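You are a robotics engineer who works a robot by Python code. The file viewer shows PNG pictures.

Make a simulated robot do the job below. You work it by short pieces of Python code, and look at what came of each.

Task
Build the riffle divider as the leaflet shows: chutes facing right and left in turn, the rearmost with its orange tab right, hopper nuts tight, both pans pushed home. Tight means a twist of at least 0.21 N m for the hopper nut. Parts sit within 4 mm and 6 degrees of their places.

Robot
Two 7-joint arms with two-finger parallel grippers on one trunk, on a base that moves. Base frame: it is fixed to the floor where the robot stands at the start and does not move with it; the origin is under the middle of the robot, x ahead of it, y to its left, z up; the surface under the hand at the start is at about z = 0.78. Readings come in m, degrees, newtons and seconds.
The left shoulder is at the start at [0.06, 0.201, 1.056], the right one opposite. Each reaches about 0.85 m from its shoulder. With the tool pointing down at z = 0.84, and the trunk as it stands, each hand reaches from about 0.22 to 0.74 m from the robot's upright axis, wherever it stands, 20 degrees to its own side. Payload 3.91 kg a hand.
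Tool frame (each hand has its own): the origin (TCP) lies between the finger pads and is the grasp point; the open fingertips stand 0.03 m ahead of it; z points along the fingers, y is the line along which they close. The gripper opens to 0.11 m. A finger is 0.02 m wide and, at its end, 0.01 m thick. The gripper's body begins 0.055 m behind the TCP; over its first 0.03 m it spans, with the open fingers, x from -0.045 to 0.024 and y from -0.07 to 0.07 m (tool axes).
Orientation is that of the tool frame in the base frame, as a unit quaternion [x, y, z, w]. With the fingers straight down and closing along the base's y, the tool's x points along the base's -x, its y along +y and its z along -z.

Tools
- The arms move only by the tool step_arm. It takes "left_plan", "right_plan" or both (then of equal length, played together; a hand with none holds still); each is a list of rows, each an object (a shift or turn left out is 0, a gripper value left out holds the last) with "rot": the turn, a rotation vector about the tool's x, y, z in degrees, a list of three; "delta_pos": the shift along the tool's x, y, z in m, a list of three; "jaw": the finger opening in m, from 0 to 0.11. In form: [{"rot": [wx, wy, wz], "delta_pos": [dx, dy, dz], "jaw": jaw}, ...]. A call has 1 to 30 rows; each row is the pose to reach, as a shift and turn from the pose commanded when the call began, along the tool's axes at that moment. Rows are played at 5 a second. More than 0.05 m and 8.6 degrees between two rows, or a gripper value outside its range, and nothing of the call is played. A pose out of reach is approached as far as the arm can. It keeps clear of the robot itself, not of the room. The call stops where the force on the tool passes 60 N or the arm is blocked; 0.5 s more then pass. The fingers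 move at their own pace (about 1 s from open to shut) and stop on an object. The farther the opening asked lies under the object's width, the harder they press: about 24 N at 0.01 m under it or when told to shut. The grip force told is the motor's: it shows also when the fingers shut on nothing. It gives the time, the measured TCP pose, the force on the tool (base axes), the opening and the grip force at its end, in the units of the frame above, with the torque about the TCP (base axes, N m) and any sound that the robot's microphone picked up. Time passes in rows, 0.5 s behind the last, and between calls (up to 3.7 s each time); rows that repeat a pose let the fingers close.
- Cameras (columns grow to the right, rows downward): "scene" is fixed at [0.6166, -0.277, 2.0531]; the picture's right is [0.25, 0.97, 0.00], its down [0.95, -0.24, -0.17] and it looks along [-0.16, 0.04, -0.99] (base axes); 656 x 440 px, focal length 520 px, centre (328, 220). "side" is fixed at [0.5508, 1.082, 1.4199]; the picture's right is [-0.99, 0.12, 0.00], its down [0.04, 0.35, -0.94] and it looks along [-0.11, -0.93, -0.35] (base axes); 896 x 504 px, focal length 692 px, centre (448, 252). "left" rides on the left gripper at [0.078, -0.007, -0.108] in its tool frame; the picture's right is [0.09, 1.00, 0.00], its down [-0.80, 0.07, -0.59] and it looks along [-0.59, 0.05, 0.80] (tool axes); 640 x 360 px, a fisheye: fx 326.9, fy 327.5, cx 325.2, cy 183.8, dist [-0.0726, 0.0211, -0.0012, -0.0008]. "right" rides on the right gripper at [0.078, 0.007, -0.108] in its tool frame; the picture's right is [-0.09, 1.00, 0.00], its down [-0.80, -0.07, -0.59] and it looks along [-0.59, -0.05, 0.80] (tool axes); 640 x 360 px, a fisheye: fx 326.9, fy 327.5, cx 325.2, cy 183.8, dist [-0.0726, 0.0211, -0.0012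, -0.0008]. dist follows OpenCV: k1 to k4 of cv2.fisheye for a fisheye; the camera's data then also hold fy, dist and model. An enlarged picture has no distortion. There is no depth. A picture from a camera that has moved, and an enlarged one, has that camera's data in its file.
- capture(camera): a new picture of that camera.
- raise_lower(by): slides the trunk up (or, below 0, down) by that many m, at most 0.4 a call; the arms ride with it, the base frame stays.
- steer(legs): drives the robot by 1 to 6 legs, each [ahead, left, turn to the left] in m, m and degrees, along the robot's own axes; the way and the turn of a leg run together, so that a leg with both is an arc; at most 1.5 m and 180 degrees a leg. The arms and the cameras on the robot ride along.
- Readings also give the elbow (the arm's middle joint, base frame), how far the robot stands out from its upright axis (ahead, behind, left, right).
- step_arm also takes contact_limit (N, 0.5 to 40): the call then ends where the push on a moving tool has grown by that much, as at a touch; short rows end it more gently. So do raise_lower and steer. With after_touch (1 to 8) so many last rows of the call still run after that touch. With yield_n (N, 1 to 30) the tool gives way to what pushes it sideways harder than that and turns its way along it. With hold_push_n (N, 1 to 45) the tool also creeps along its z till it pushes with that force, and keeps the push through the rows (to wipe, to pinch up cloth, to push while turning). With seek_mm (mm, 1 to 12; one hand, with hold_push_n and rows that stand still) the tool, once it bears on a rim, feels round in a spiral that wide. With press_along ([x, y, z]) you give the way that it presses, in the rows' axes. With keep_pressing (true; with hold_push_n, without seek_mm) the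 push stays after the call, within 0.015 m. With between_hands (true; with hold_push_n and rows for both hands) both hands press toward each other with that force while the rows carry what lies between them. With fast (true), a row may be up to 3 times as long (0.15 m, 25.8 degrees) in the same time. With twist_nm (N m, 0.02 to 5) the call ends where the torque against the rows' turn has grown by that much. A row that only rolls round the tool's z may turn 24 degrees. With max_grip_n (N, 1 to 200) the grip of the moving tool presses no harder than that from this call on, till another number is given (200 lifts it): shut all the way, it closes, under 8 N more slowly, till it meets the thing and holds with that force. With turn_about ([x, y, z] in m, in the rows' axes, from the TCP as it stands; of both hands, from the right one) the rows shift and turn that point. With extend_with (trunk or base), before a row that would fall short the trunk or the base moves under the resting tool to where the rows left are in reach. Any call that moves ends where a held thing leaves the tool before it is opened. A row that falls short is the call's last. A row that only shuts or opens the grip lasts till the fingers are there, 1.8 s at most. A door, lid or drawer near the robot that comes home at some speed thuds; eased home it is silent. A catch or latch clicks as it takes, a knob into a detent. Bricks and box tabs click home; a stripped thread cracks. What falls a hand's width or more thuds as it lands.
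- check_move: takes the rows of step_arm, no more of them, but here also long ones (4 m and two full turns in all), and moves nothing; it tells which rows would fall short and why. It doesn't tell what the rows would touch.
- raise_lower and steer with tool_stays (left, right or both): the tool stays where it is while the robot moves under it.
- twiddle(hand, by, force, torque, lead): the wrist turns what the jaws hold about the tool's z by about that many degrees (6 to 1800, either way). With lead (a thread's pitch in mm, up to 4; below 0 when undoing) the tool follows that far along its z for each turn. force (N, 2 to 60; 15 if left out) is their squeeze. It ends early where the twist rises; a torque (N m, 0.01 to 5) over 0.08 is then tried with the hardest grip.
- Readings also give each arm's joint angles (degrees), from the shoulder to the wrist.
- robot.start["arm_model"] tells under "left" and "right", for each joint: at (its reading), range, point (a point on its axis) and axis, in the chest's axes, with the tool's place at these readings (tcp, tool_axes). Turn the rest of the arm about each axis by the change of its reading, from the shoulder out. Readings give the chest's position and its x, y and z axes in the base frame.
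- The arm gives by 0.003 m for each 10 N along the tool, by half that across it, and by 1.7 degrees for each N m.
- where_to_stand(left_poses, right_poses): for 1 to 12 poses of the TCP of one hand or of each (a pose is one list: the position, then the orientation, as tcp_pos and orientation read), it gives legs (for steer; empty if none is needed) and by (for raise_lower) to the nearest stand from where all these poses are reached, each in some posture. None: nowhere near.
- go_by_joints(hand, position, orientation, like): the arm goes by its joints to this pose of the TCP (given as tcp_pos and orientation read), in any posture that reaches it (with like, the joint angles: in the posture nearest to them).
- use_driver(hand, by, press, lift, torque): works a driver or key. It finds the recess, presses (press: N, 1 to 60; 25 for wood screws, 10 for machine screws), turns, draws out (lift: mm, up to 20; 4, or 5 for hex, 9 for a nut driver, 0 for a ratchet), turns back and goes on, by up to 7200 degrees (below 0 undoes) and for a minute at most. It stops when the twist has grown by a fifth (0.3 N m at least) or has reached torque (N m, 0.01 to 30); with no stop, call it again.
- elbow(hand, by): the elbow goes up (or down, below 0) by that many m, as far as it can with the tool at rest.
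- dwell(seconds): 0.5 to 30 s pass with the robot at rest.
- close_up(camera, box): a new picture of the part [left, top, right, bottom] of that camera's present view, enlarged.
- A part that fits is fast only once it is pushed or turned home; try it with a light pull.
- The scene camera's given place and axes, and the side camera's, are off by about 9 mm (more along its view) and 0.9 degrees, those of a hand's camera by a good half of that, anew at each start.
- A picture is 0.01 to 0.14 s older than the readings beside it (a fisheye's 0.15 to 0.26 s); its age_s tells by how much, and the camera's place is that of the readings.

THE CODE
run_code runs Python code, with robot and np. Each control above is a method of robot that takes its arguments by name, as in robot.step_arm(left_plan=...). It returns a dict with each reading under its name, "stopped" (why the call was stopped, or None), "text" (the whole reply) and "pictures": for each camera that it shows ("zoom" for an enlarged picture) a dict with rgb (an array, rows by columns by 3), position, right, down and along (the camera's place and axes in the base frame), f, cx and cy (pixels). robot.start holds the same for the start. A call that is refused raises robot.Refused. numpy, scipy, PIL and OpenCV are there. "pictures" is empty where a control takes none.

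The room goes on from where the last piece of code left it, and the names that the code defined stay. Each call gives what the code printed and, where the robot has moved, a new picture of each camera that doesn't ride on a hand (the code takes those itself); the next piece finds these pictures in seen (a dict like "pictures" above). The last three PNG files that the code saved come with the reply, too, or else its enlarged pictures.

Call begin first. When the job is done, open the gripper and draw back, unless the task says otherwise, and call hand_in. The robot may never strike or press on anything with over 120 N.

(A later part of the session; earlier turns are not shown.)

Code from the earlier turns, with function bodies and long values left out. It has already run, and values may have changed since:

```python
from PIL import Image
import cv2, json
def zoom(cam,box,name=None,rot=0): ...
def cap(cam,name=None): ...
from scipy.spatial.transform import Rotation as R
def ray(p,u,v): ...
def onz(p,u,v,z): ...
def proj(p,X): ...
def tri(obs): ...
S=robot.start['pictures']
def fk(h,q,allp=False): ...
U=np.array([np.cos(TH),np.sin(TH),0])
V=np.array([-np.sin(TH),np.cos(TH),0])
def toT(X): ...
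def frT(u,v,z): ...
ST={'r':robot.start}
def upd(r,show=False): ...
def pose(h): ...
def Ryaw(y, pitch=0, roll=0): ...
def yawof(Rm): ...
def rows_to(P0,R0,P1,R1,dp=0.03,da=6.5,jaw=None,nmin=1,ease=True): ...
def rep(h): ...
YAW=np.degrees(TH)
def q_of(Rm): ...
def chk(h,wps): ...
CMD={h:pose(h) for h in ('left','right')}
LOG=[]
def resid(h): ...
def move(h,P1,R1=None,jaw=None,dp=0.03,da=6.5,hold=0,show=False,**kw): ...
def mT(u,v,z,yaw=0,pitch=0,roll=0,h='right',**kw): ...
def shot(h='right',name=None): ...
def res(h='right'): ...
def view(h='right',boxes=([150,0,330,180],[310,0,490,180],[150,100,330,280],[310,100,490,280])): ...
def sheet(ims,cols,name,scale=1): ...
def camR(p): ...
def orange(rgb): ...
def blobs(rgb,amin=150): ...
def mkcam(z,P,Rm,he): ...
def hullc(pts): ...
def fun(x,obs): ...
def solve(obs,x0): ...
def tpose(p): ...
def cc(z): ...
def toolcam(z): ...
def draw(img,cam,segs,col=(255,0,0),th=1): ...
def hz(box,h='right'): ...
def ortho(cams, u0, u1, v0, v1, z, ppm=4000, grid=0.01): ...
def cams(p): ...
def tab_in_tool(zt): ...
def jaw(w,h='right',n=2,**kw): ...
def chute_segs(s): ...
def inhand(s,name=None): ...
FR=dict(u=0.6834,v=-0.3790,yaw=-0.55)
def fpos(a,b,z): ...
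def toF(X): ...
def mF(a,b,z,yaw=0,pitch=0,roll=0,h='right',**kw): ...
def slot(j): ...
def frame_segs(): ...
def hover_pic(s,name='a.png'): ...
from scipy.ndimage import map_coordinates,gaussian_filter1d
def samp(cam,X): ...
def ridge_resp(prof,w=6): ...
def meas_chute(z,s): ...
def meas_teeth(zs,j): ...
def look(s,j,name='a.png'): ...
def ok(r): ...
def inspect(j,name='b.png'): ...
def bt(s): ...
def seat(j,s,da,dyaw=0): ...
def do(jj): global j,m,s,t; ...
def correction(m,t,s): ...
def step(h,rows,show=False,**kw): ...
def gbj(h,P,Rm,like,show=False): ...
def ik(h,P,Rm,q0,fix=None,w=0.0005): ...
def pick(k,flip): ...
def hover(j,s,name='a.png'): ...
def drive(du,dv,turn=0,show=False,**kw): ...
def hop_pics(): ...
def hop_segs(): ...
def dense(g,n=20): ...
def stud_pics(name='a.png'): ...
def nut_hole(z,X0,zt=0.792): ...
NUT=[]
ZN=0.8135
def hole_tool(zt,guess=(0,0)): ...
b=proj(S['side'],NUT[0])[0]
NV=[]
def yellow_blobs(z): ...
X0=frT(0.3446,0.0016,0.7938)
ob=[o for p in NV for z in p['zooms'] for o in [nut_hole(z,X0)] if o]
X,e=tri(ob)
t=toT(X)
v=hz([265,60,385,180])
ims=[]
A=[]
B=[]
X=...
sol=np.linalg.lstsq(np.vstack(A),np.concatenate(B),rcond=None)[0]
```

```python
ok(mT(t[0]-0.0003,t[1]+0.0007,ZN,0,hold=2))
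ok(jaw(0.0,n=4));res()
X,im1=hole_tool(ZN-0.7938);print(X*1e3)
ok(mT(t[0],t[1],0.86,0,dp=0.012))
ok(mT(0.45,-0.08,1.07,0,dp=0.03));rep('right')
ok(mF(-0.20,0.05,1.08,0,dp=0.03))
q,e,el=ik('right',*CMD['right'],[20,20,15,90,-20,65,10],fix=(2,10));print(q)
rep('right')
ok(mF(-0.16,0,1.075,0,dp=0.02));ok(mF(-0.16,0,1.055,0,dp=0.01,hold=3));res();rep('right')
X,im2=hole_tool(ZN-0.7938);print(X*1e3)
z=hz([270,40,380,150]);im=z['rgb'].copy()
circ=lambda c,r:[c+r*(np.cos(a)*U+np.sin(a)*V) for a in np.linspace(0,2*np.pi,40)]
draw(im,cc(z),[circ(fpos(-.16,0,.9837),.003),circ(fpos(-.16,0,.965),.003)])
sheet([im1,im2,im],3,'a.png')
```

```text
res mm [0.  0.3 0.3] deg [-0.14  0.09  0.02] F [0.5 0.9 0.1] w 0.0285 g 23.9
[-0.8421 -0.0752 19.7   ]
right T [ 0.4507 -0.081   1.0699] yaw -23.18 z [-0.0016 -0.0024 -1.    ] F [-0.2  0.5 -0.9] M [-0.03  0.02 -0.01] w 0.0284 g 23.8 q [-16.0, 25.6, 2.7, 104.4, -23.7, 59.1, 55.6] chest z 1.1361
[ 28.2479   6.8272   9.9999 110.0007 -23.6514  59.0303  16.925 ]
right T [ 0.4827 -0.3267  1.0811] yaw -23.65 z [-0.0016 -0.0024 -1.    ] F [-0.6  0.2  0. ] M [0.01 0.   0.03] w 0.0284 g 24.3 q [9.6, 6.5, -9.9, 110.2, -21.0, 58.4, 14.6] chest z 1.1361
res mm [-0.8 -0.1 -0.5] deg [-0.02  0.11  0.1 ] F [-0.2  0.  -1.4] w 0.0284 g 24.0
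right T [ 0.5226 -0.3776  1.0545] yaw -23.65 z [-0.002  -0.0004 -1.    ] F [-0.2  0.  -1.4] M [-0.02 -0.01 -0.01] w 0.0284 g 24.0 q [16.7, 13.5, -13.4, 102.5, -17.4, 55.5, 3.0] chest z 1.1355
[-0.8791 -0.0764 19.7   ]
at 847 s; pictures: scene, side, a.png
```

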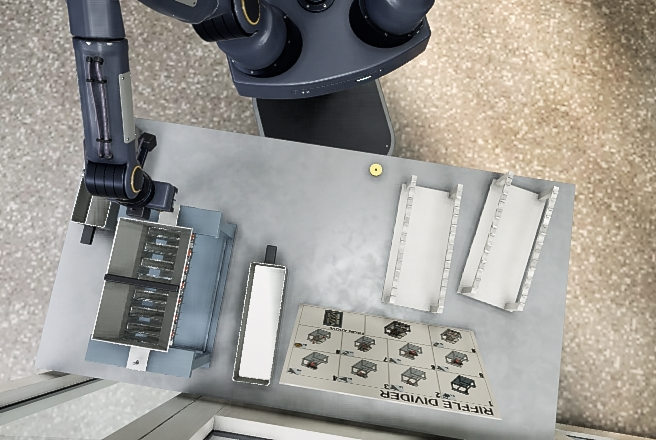

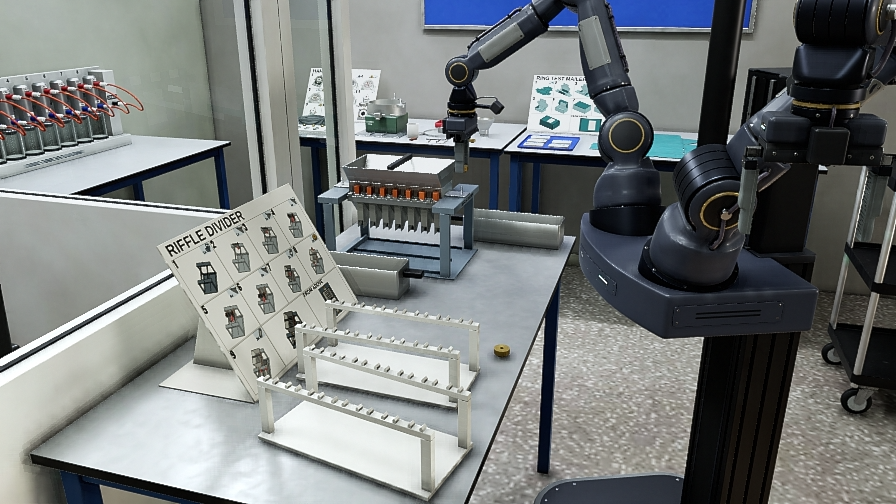

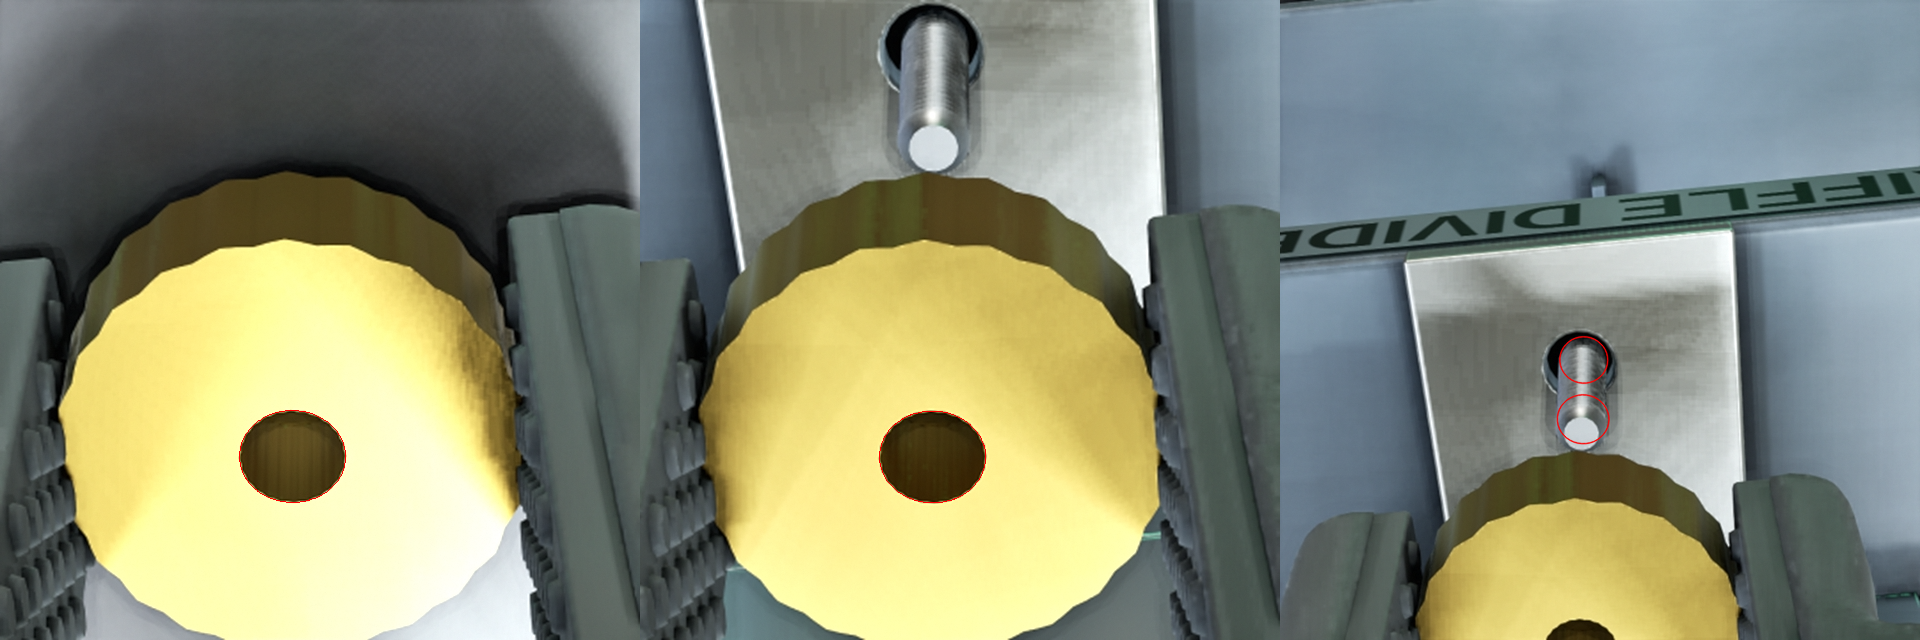

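```python
def stud_tip(a,zs=0.985):
    z=hz([285,75,365,155]);c=cc(z);X0=fpos(a,0,zs);pr=proj(c,X0)[0]
    g=cv2.GaussianBlur(z['rgb'].astype(np.float32).mean(2),(0,0),1.0)
    gx=cv2.Sobel(g,cv2.CV_32F,1,0);gy=cv2.Sobel(g,cv2.CV_32F,0,1);gm=np.hypot(gx,gy)
    best=None
    for r in (0.0019,0.002,0.0021,0.0022):
        ring=proj(c,np.array(circ(X0,r)))-pr
        for dx in np.arange(-30,31,1.):
            dys=np.arange(-35,36,1.)
            xs=pr[0]+dx+ring[None,:,0]+0*dys[:,None];ys=pr[1]+dys[:,None]+ring[None,:,1]
            sc=np.sqrt(map_coordinates(gm,[ys,xs],order=1)).mean(1)-0.25*map_coordinates(g,[pr[1]+dys[:,None]+0.6*ring[None,:,1],pr[0]+dx+0.6*ring[None,:,0]+0*dys[:,None]],order=1).std(1)
            i=sc.argmax()
            if best is None or sc[i]>best[0]: best=(sc[i],pr[0]+dx,pr[1]+dys[i],ring)
    im=z['rgb'].copy();cv2.polylines(im,[((best[3]+best[1:3])*16).astype(np.int32)],True,(255,0,0),1,cv2.LINE_AA,4)
    return (c,best[1],best[2]),im[:400]
ob=[];ims=[]
for y in (0,-90,0,90):
    ok(mF(-0.16,0,1.06,y,hold=3));res();o,im=stud_tip(-0.16);ob.append(o);ims.append(im);print(toF(onz(*o,0.985)))
X,e=tri(ob);print(toF(X),e);STF=toF(X)
sheet(ims,2,'a.png');rep('right');print([l for l in ST['r']['text'].split('\n') if 'allow' in l])
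```

```text
res mm [ 0.9 -1.4 -1.1] deg [-0.02  0.11  0.1 ] F [ 0.2  0.4 -1.2] w 0.0284 g 24.1
[-0.1593  0.0001  0.985 ]
res mm [ 0.8 -1.  -1.3] deg [-0.16  0.38 -0.01] F [ 0.2 -0.4 -1. ] w 0.0284 g 24.0
[-0.1599 -0.0011  0.985 ]
res mm [ 1.1 -1.2 -1.1] deg [-0.25  0.07 -0.02] F [ 0.7 -0.4 -1.1] w 0.0284 g 24.5
[-0.1598 -0.0002  0.985 ]
res mm [0.4 0.3 0.7] deg [-0.03  0.16 -0.08] F [-0.   0.8 -0.2] w 0.0284 g 24.0
[-0.1592  0.0001  0.985 ]
[-0.1597 -0.0002  0.986 ] [0.0004, 0.0004, 0.0004, 0.0005]
right T [ 0.5238 -0.3771  1.0607] yaw 66.17 z [-0.0028 -0.0006 -1.    ] F [-0.   0.8 -0.2] M [ 0.02 -0.01 -0.01] w 0.0284 g 24.0 q [25.3, 12.8, -2.9, 102.1, -20.3, 57.2, -84.3] chest z 1.1355
["right joints allow a turn about the tool's z of: [320.0, -90.0]"]
at 859 s; pictures: scene, side, a.png
```

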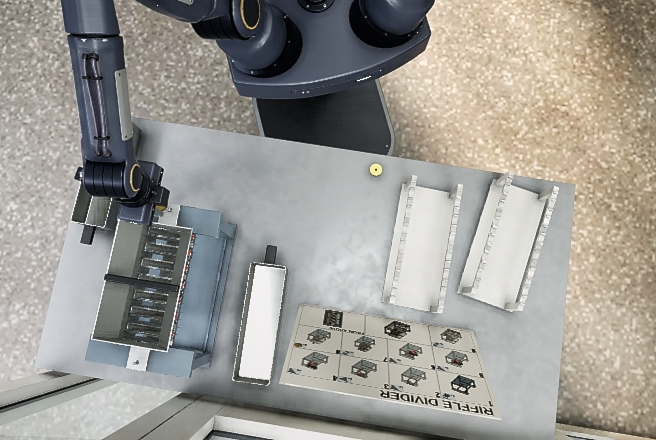

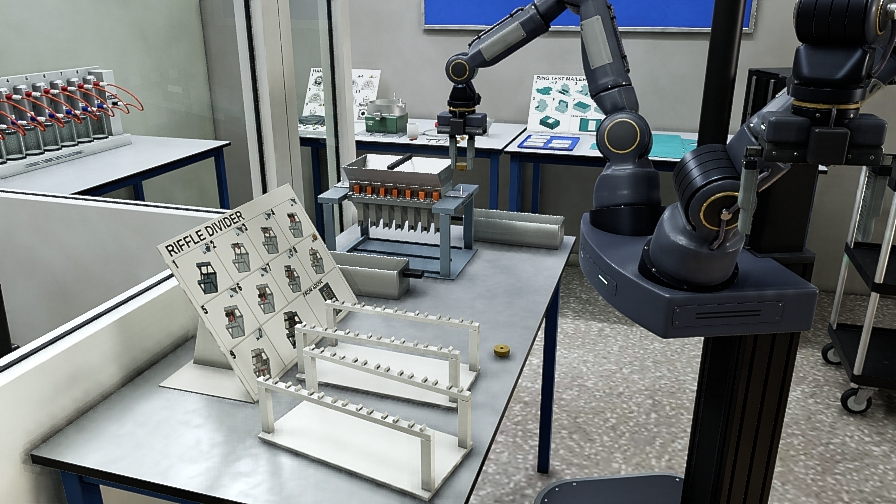

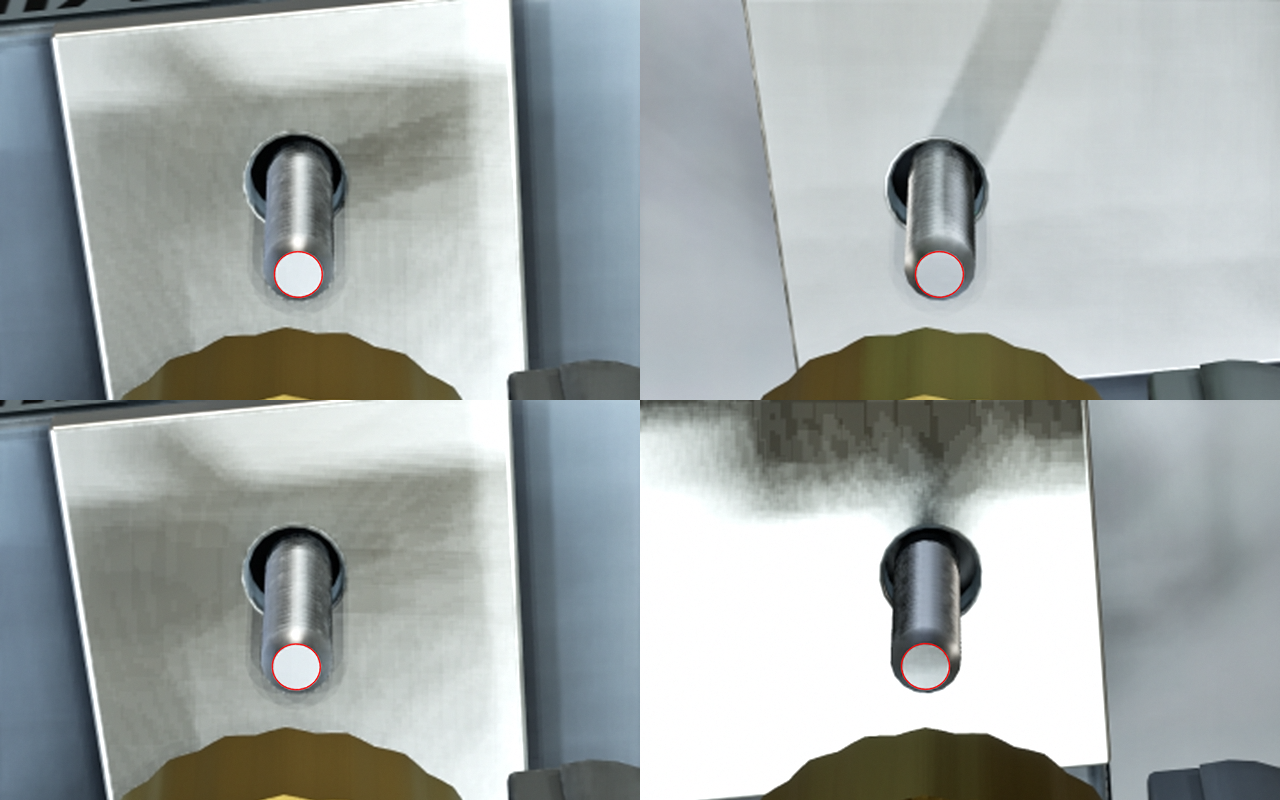

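```python
def yawF(h='right'): return (yawof(CMD[h][1])-YAW-FR['yaw']+180)%360-180
NO=np.array([-0.00085,-0.00007,0])
def nutpose(ab,z,y,off=None):
    Rm=Ryaw(YAW+FR['yaw']+y);return fpos(ab[0],ab[1],z)-Rm@(NO if off is None else off),Rm
AB=(-0.1597,-0.0003)
ok(move('right',*nutpose(AB,1.05,150),hold=1))
ok(move('right',*nutpose(AB,1.022,150),dp=0.006,hold=4,contact_limit=2.5));res()
def nut_pics(a,name='a.png',z=0.985):
    ims=[]
    for cam in ('side',):
        b=proj(S[cam],fpos(a,0,z))[0];w,h=(75,42) if cam=='side' else (55,37)
        zz=zoom(cam,[b[0]-w,b[1]-h,b[0]+w,b[1]+h]);H,W=zz['rgb'].shape[:2]
        ims.append(cv2.resize(zz['rgb'][H//2-107:H//2+106,W//2-107:W//2+106],(640,640),interpolation=cv2.INTER_CUBIC))
    ims.append(hz([265,75,385,195])['rgb'])
    if name: sheet(ims,2,name)
    return ims
i0=nut_pics(-0.16,None)
for zz in np.arange(1.020,1.0105,-0.001):
    r=ok(move('right',*nutpose(AB,zz,150),hold=5));F=toT(r['right_mean force']);print(round(zz,4),F.round(1))
    if F[2]>2: break
sheet(i0+nut_pics(-0.16,None),2,'a.png');rep('right')
```

```text
res mm [-0.2  0.4  0.4] deg [-0.1   0.24 -0.1 ] F [-0.2 -0.3 -0.5] w 0.0284 g 23.8
1.02 [ 0.3  0.1 -0.7]
1.019 [-0.2 -0.1 -0.5]
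1.018 [-0.4 -0.2 -0.4]
1.017 [-0.   0.1 -0.5]
1.016 [-0.2  0.6 -0.5]
1.015 [-0.3  0.  -1. ]
1.014 [ 0.1  0.  -0.4]
1.013 [-0.  -0.1 -0.5]
1.012 [-0.1 -0.3 -0.7]
1.011 [-0.2  0.1 -0.9]
right T [ 0.5252 -0.379   1.0103] yaw 126.15 z [-0.0041 -0.0017 -1.    ] F [-0.4  0.2 -0.4] M [0.01 0.04 0.01] w 0.0284 g 24.0 q [32.8, 18.2, 3.2, 104.7, -24.5, 49.7, -141.2] chest z 1.1355
at 878 s; pictures: scene, side, a.png
```

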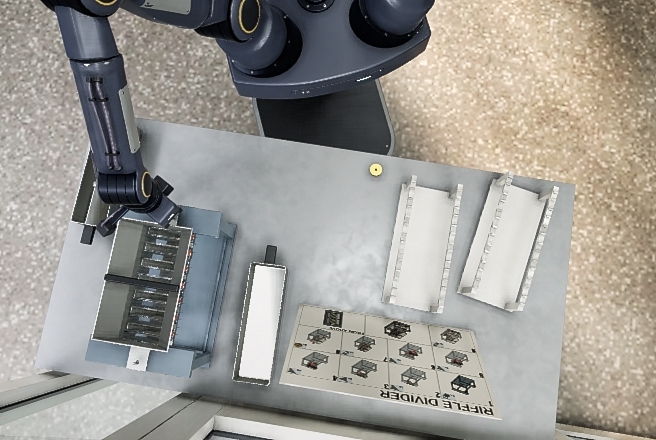

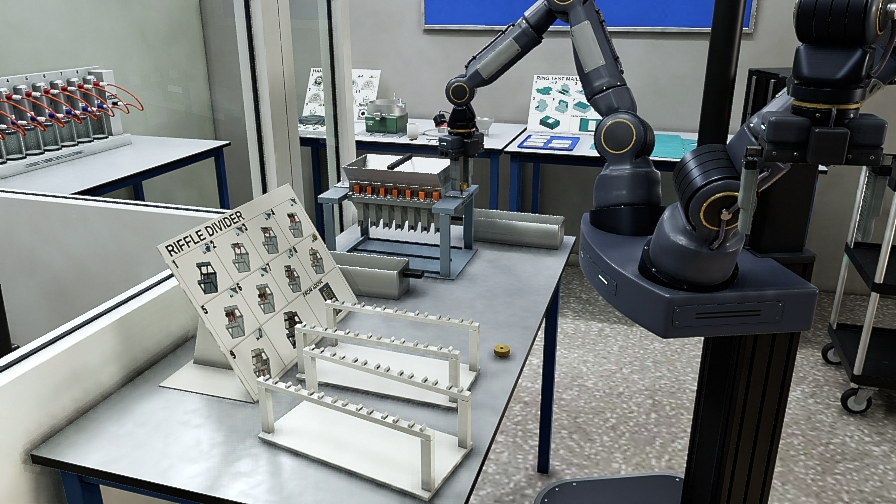

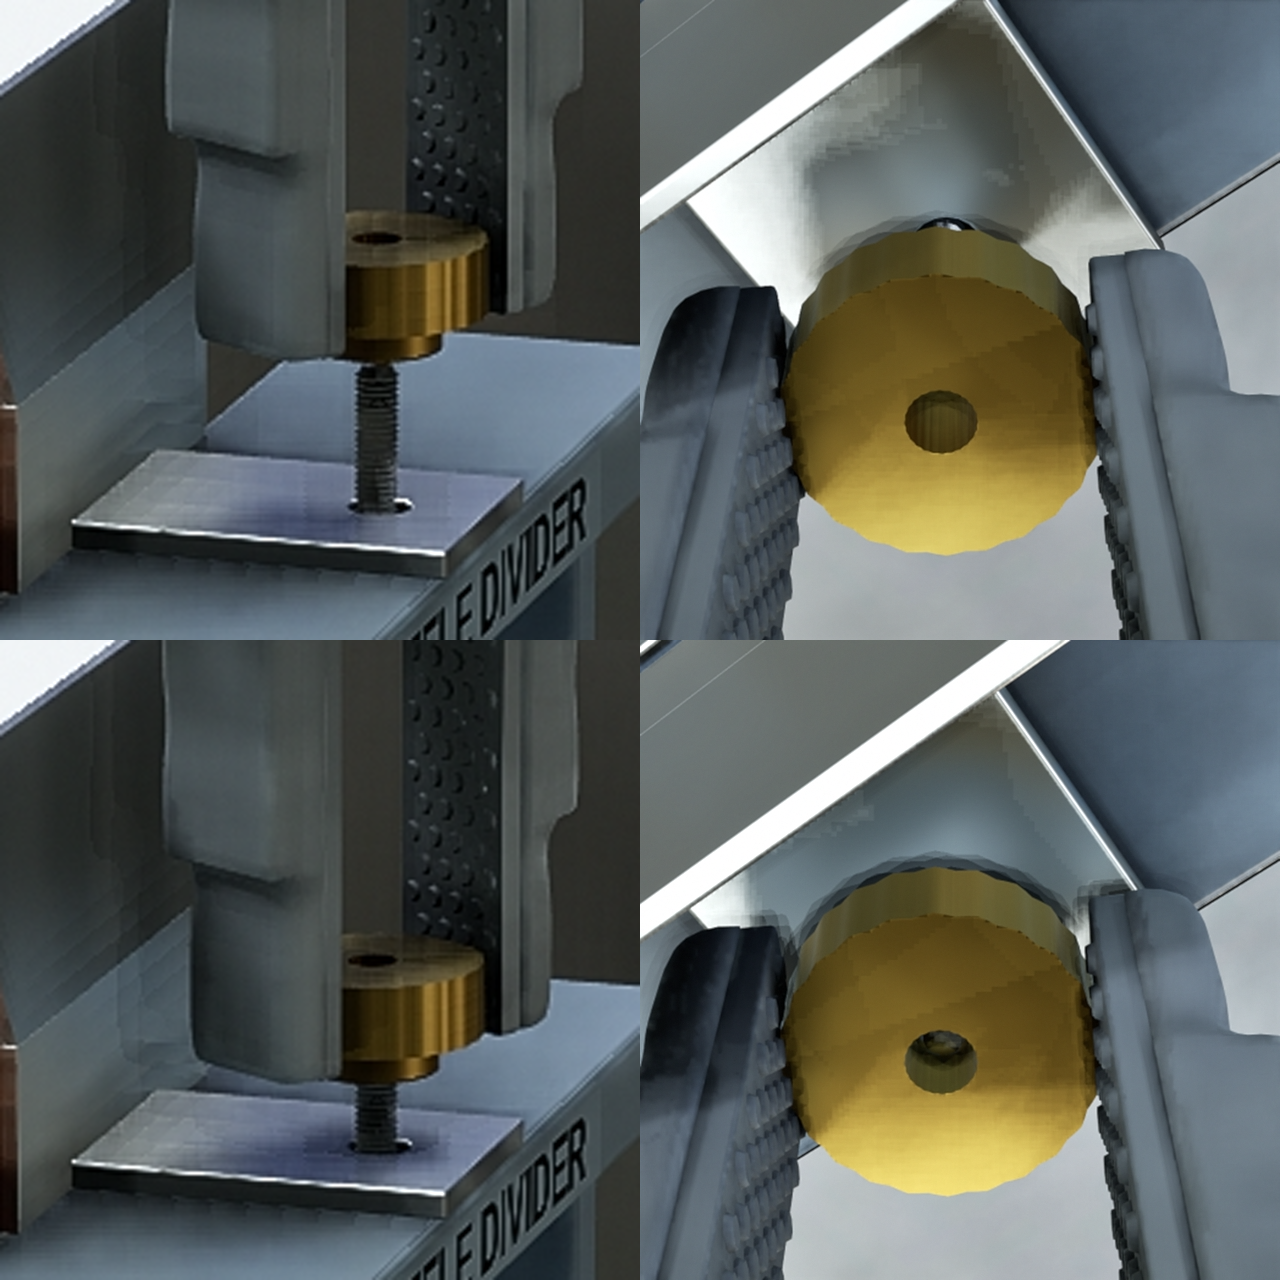

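```python
for zz in np.arange(1.010,0.9965,-0.001):
    r=ok(move('right',*nutpose(AB,zz,150),hold=5));F=toT(r['right_mean force']);print(round(zz,4),F.round(1))
    if F[2]>2: break
nut_pics(-0.16);rep('right');ZC=zz
```

```text
1.01 [-0.  -0.1 -0.4]
1.009 [-0.2  0.2 -0.8]
1.008 [-1.1 -0.5 -0.1]
1.007 [-0.5  0.4 -0.8]
1.006 [-1.4  0.1 -0.3]
1.005 [ 0.3 -0.2 -0.3]
1.004 [-1.6 -0.2 -1.8]
1.003 [-1.8 -1.2  1. ]
1.002 [-1.9 -1.3  3.5]
right T [ 0.524  -0.3773  1.0041] yaw 126.15 z [-0.0041 -0.0017 -1.    ] F [-0.9 -1.5  3.1] M [0.04 0.07 0.03] w 0.0284 g 24.2 q [32.9, 18.9, 3.0, 105.0, -24.8, 48.6, -141.0] chest z 1.1355
at 889 s; pictures: scene, side, a.png
```

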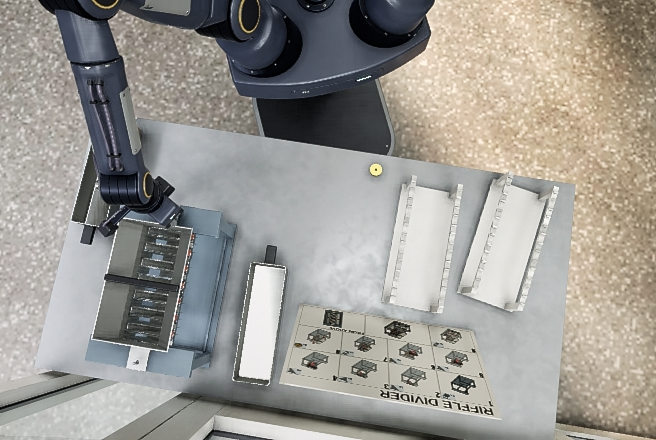

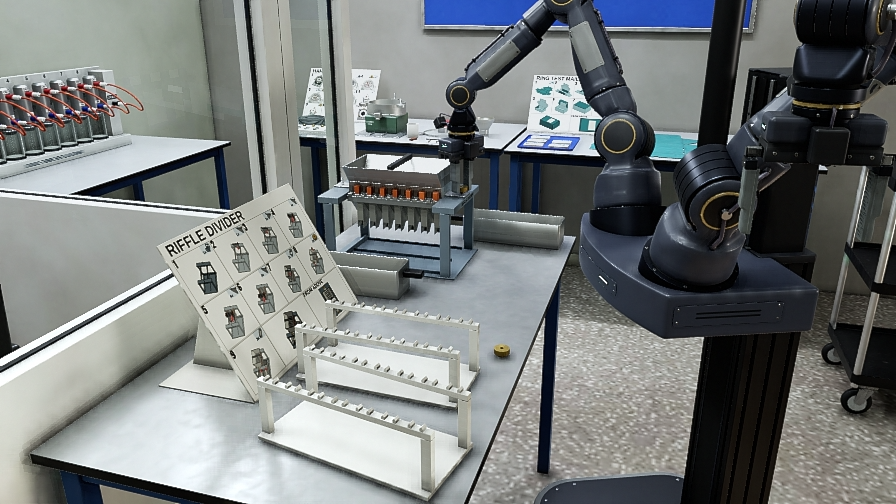

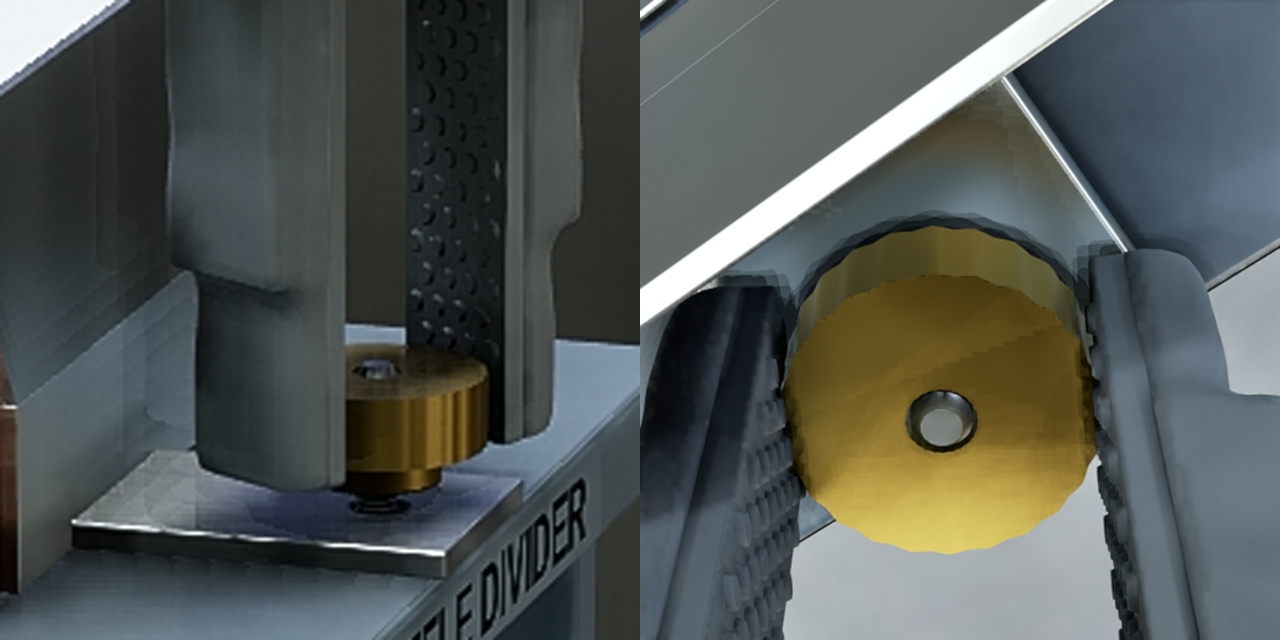

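```python
AB=(-0.1599,-0.0005)
def roll(ab,z0,y0,y1,pitch=0.001,rate=12,off=None,hold=0,jaw_=None,**kw):
    # turn from frame-yaw y0 to y1 about the nut's axis; clockwise = falling yaw
    P0,R0=CMD['right'];n=int(np.ceil(abs(y1-y0)/rate));rows=[]
    for i in range(1,n+1):
        y=y0+(y1-y0)*i/n;P,Rm=nutpose(ab,z0+pitch*(y-y0)/360,y,off)
        err=R.from_matrix((R0@R.from_euler('z',y0-y,degrees=True).as_matrix()).T@Rm).as_rotvec(degrees=True)
        rv=[0,0,float(y0-y)] if np.abs(err).max()<1e-3 else R.from_matrix(R0.T@Rm).as_rotvec(degrees=True).tolist()
        row={'rot':rv,'delta_pos':(R0.T@(P-P0)).tolist()}
        if jaw_ is not None: row['jaw']=jaw_
        rows.append(row)
    return step('right',rows+[rows[-1]]*hold,**kw),z0+pitch*(y1-y0)/360
r,zz=roll(AB,1.002,150,-150,hold=4,twist_nm=0.15);res();rep('right');print(r.get('right_mean force'))
nut_pics(-0.16);
```

```text
res mm [-0.6 -0.2  1.4] deg [-0.15  0.05  0.17] F [-1.3 -1.   4.5] w 0.0284 g 24.2
right T [ 0.5237 -0.3778  1.0026] yaw -173.58 z [-0.0009 -0.0027 -1.    ] F [-1.3 -1.   4.5] M [-0.02  0.    0.02] w 0.0284 g 24.2 q [-14.2, 30.1, -59.3, 105.2, 13.8, 45.8, 126.8] chest z 1.1359
[-1.75, -0.85, 3.54]
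at 895 s; pictures: scene, side, a.png
```

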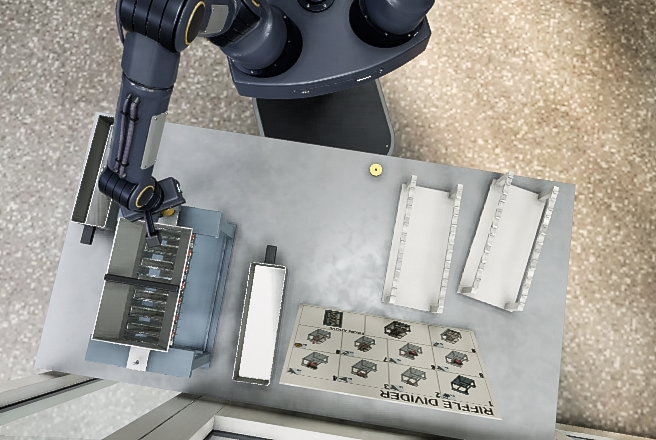

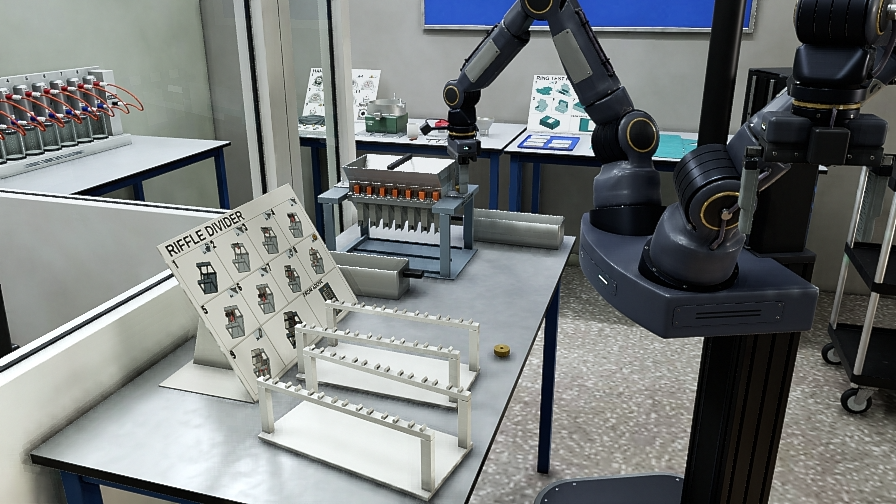

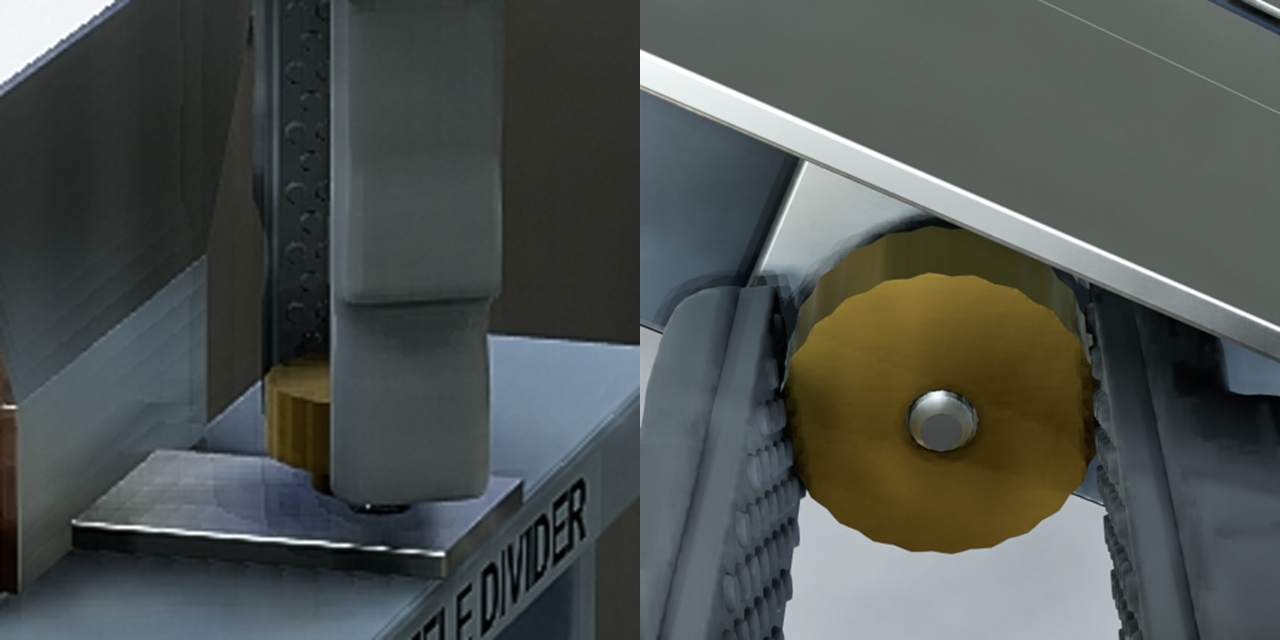

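```python
Z0=np.zeros(3)
zz+=0.0012
ok(move('right',*nutpose(AB,zz,-150),hold=3));print(ST['r'].get('right_mean force'))
AB=(-0.1601,-0.0006)
def stroke(ab,zz,ycur,y0=115,y1=-115,rate=8,tw=0.12,grip=10):
    ok(jaw(0.035,n=2))
    ok(move('right',*nutpose(ab,zz,ycur,Z0)))
    ok(roll(ab,zz,ycur,y0,pitch=0,rate=20,off=Z0,hold=1)[0])
    r=ok(jaw(0.0,n=3,max_grip_n=grip));F0=toT(r['right_wrist_force']).round(1)
    if abs(y1-y0)/rate>30: rate=abs(y1-y0)/30
    r,z2=roll(ab,zz,y0,y1,rate=rate,off=Z0,twist_nm=tw)
    print('F at grip',F0,end=' ');rep('right')
    if r['stopped']:
        y=yawF();return r,zz+0.001*(y-y0)/360,y
    return r,z2,y1
y=-150
for i in range(3):
    r,zz,y=stroke(AB,zz,y);print(round(zz,4),y)
    if r['stopped']: break
nut_pics(-0.16);
```

```text
[-2.02, -0.65, 1.1]
F at grip [ 1.5 -0.1  1.6] right T [ 0.5239 -0.3767  1.0015] yaw -138.78 z [-0.0013  0.0043 -1.    ] F [0.8 2.2 0.9] M [ 0.04 -0.02  0.01] w 0.0288 g 8.7 q [-7.3, 25.9, -49.0, 105.3, 4.9, 44.8, 99.2] chest z 1.1358
1.0017 -115
F at grip [ 1.  -0.6  0.2] right T [ 0.5232 -0.3774  1.0004] yaw -139.04 z [ 0.  0. -1.] F [ 2.  -1.1 -0.2] M [0.   0.02 0.05] w 0.0293 g 9.0 q [-7.0, 25.7, -48.3, 105.5, 4.0, 44.5, 100.1] chest z 1.1358
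1.0011 -115
F at grip [ 1.4  2.3 -0.4] right T [ 0.5248 -0.3772  1.0006] yaw -139.14 z [ 0.0028 -0.0001 -1.    ] F [0.6 1.1 0.6] M [ 0.08 -0.01  0.05] w 0.029 g 9.1 q [-7.6, 26.2, -49.2, 105.5, 5.2, 44.3, 99.3] chest z 1.1352
1.0005 -115
at 935 s; pictures: scene, side, a.png
```

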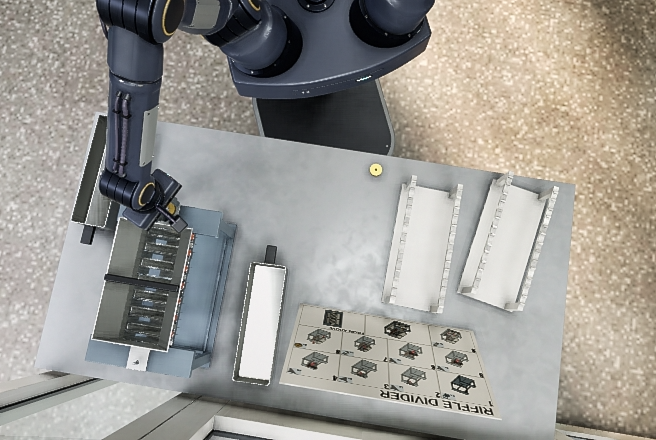

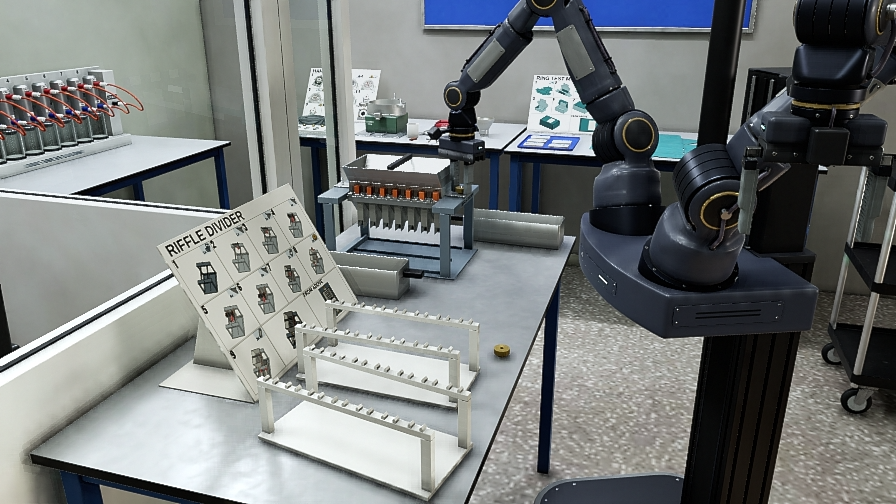

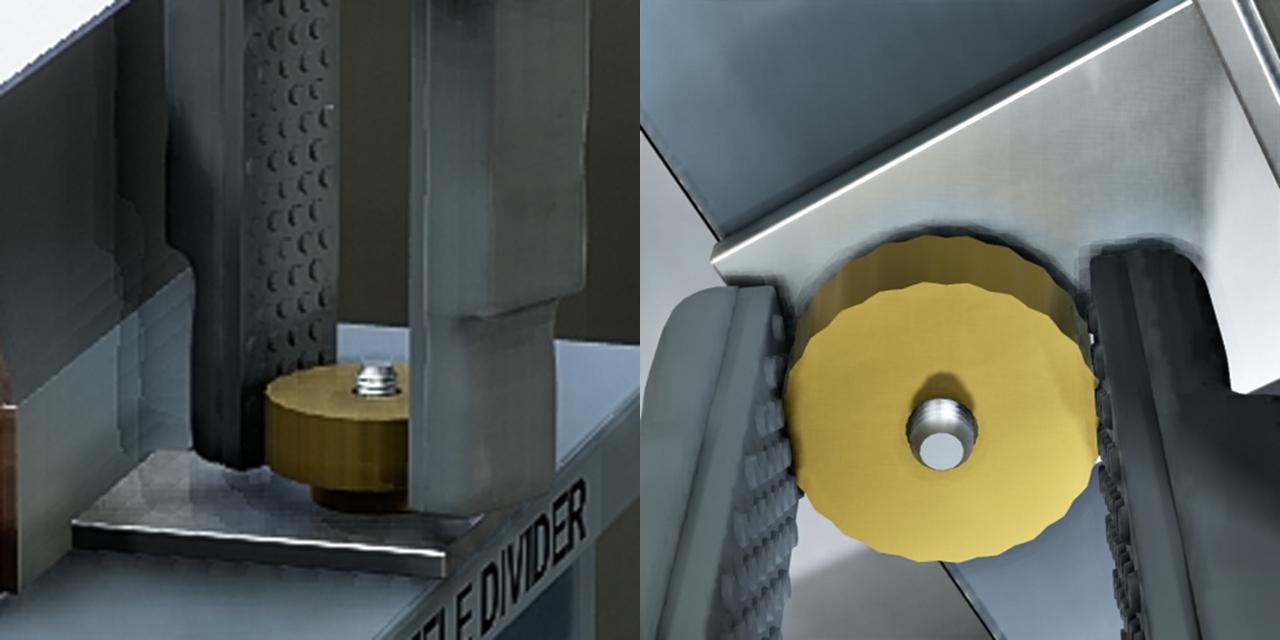

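```python
AB=(-0.1599,-0.0005)
for i in range(5):
    r,zz,y=stroke(AB,zz,y);print(round(zz,4),y)
    if r['stopped']: break
nut_pics(-0.16);
```

```text
F at grip [0.5 2.4 0.3] right T [ 0.5235 -0.3778  0.9995] yaw -139.04 z [ 0.0013 -0.0043 -1.    ] F [-1.  -1.2  1.5] M [ 0.02 -0.06  0.04] w 0.0294 g 9.5 q [-7.1, 26.0, -48.5, 105.5, 4.1, 44.3, 100.0] chest z 1.1352
0.9998 -115
F at grip [2.2 0.1 1.3] right T [ 0.5234 -0.3782  0.9983] yaw -138.89 z [ 0.003   0.0056 -1.    ] F [1.7 1.4 0.2] M [ 0.06 -0.01  0.  ] w 0.0284 g 9.9 q [-6.2, 25.8, -47.6, 105.6, 4.3, 44.1, 99.7] chest z 1.1352
0.9992 -115
STOPPED: stopped in row 7 (right hand): the torque grew by the amount asked; the commanded pose is now the measured one
F at grip [ 1.2 -0.9  0.6] right T [ 0.5236 -0.3778  0.9988] yaw 54.41 z [ 0.0034 -0.0054 -1.    ] F [ 0.3 -1.6 -0.2] M [-0.01 -0.05  0.03] w 0.0287 g 7.8 q [26.1, 19.3, -5.6, 105.7, -21.6, 46.3, -71.9] chest z 1.1351
0.9991 78.162406966135
at 966 s; pictures: scene, side, a.png
```

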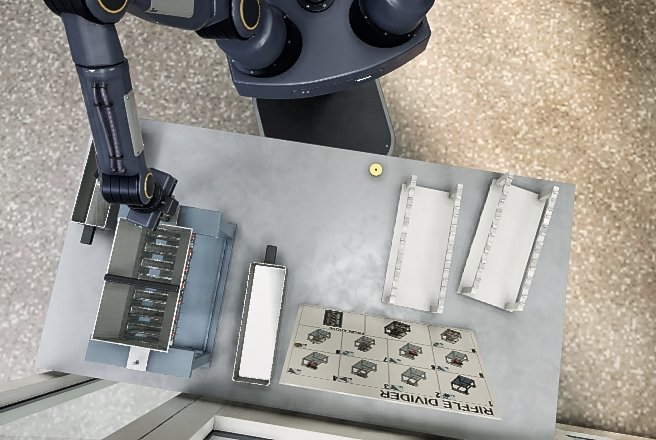

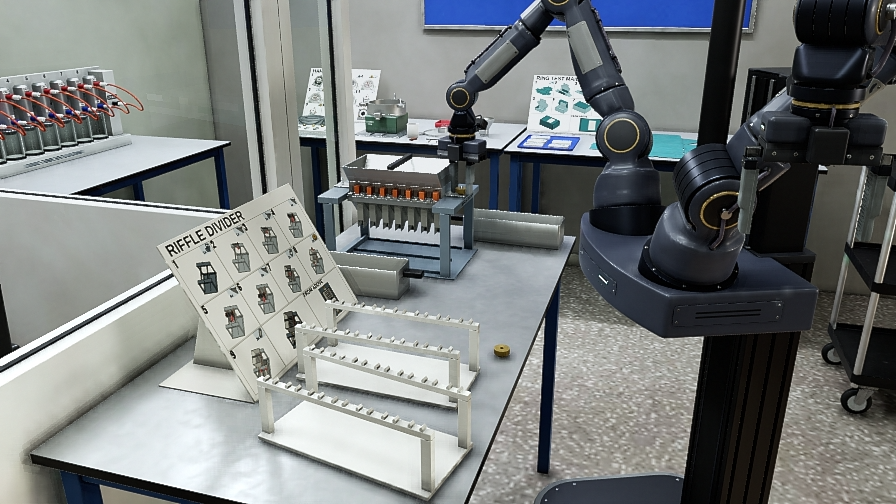

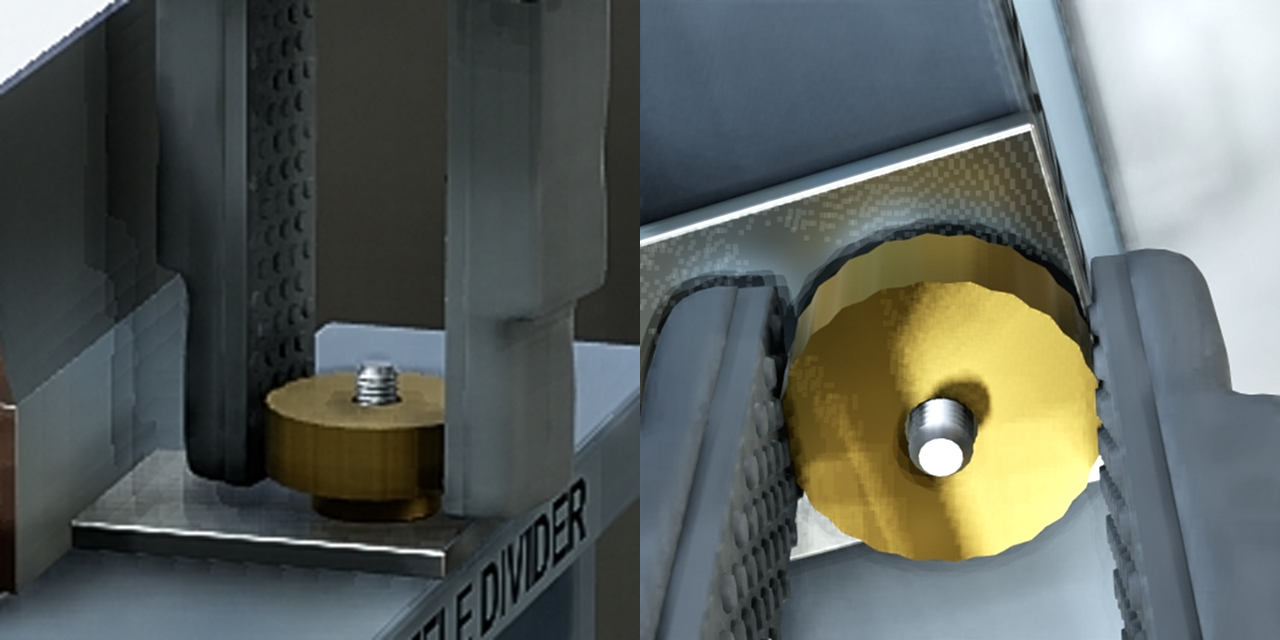

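```python
def mz(n=4):
    v=[upd(robot.dwell(seconds=0.5))['right_torque'][2] for _ in range(n)];return float(np.mean(v))
def tighten(target=0.33,maxdeg=70):
    ok(jaw(0.0,n=3,max_grip_n=200));print('grip',ST['r']['right_grip_force'],'Mz',round(mz(),3))
    tot=0;Mz=0
    while tot<maxdeg:
        d=2.0 if Mz<0.15 else 1.0
        r=step('right',[{'rot':[0,0,d/2]},{'rot':[0,0,d]},{'rot':[0,0,d]}]);tot+=d
        Mz=mz(3);print(tot,round(Mz,3),toT(r['right_wrist_force']).round(1),r['right_width'],r['right_grip_force'])
        if Mz>=target or r['stopped']: break
    return Mz
tighten(maxdeg=40);rep('right');nut_pics(-0.16);
```

```text
grip 23.8 Mz -0.022
2.0 0.07 [-2.1 -0.6  0.6] 0.0284 23.4
4.0 0.053 [-1.8 -0.1  0. ] 0.0284 23.1
6.0 0.063 [-1.9 -0.7 -1. ] 0.0284 22.8
8.0 0.087 [-1.9 -0.8  0.3] 0.0284 22.7
10.0 0.08 [-2.5 -1.3  0.3] 0.0284 22.6
12.0 0.093 [-2.3 -2.6 -0.6] 0.0284 22.9
14.0 0.08 [-2.5 -2.1  1. ] 0.0284 22.2
16.0 0.093 [-0.9 -0.8  0.8] 0.0284 23.6
18.0 0.087 [-1.7 -1.9  0.2] 0.0284 23.0
20.0 0.077 [-1.9 -1.2  0.8] 0.0284 22.9
22.0 0.08 [-2.  -1.3  1.6] 0.0284 23.5
24.0 0.08 [-1.3 -1.2  0.9] 0.0284 23.7
26.0 0.06 [-2.5 -0.7  0.1] 0.0284 23.0
28.0 0.11 [-3.  -1.6 -0.3] 0.0284 23.4
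30.0 0.067 [-2.4 -0.9 -0.9] 0.0284 23.4
32.0 0.093 [-2.8 -0.6  0.1] 0.0284 22.6
34.0 0.09 [-3.  -2.2  0.6] 0.0284 22.9
36.0 0.093 [-1.8 -1.3  1. ] 0.0286 22.7
38.0 0.13 [-1.5 -1.2 -0.2] 0.0287 23.0
40.0 0.103 [-1.9 -1.1 -0.1] 0.0287 23.2
right T [ 0.5234 -0.3775  0.9988] yaw 14.59 z [ 0.  0. -1.] F [-1.  -0.5  0.5] M [0.01 0.05 0.09] w 0.0287 g 23.4 q [20.1, 19.8, -13.1, 105.5, -17.6, 45.8, -35.4] chest z 1.1351
at 1014 s; pictures: scene, side, a.png
```

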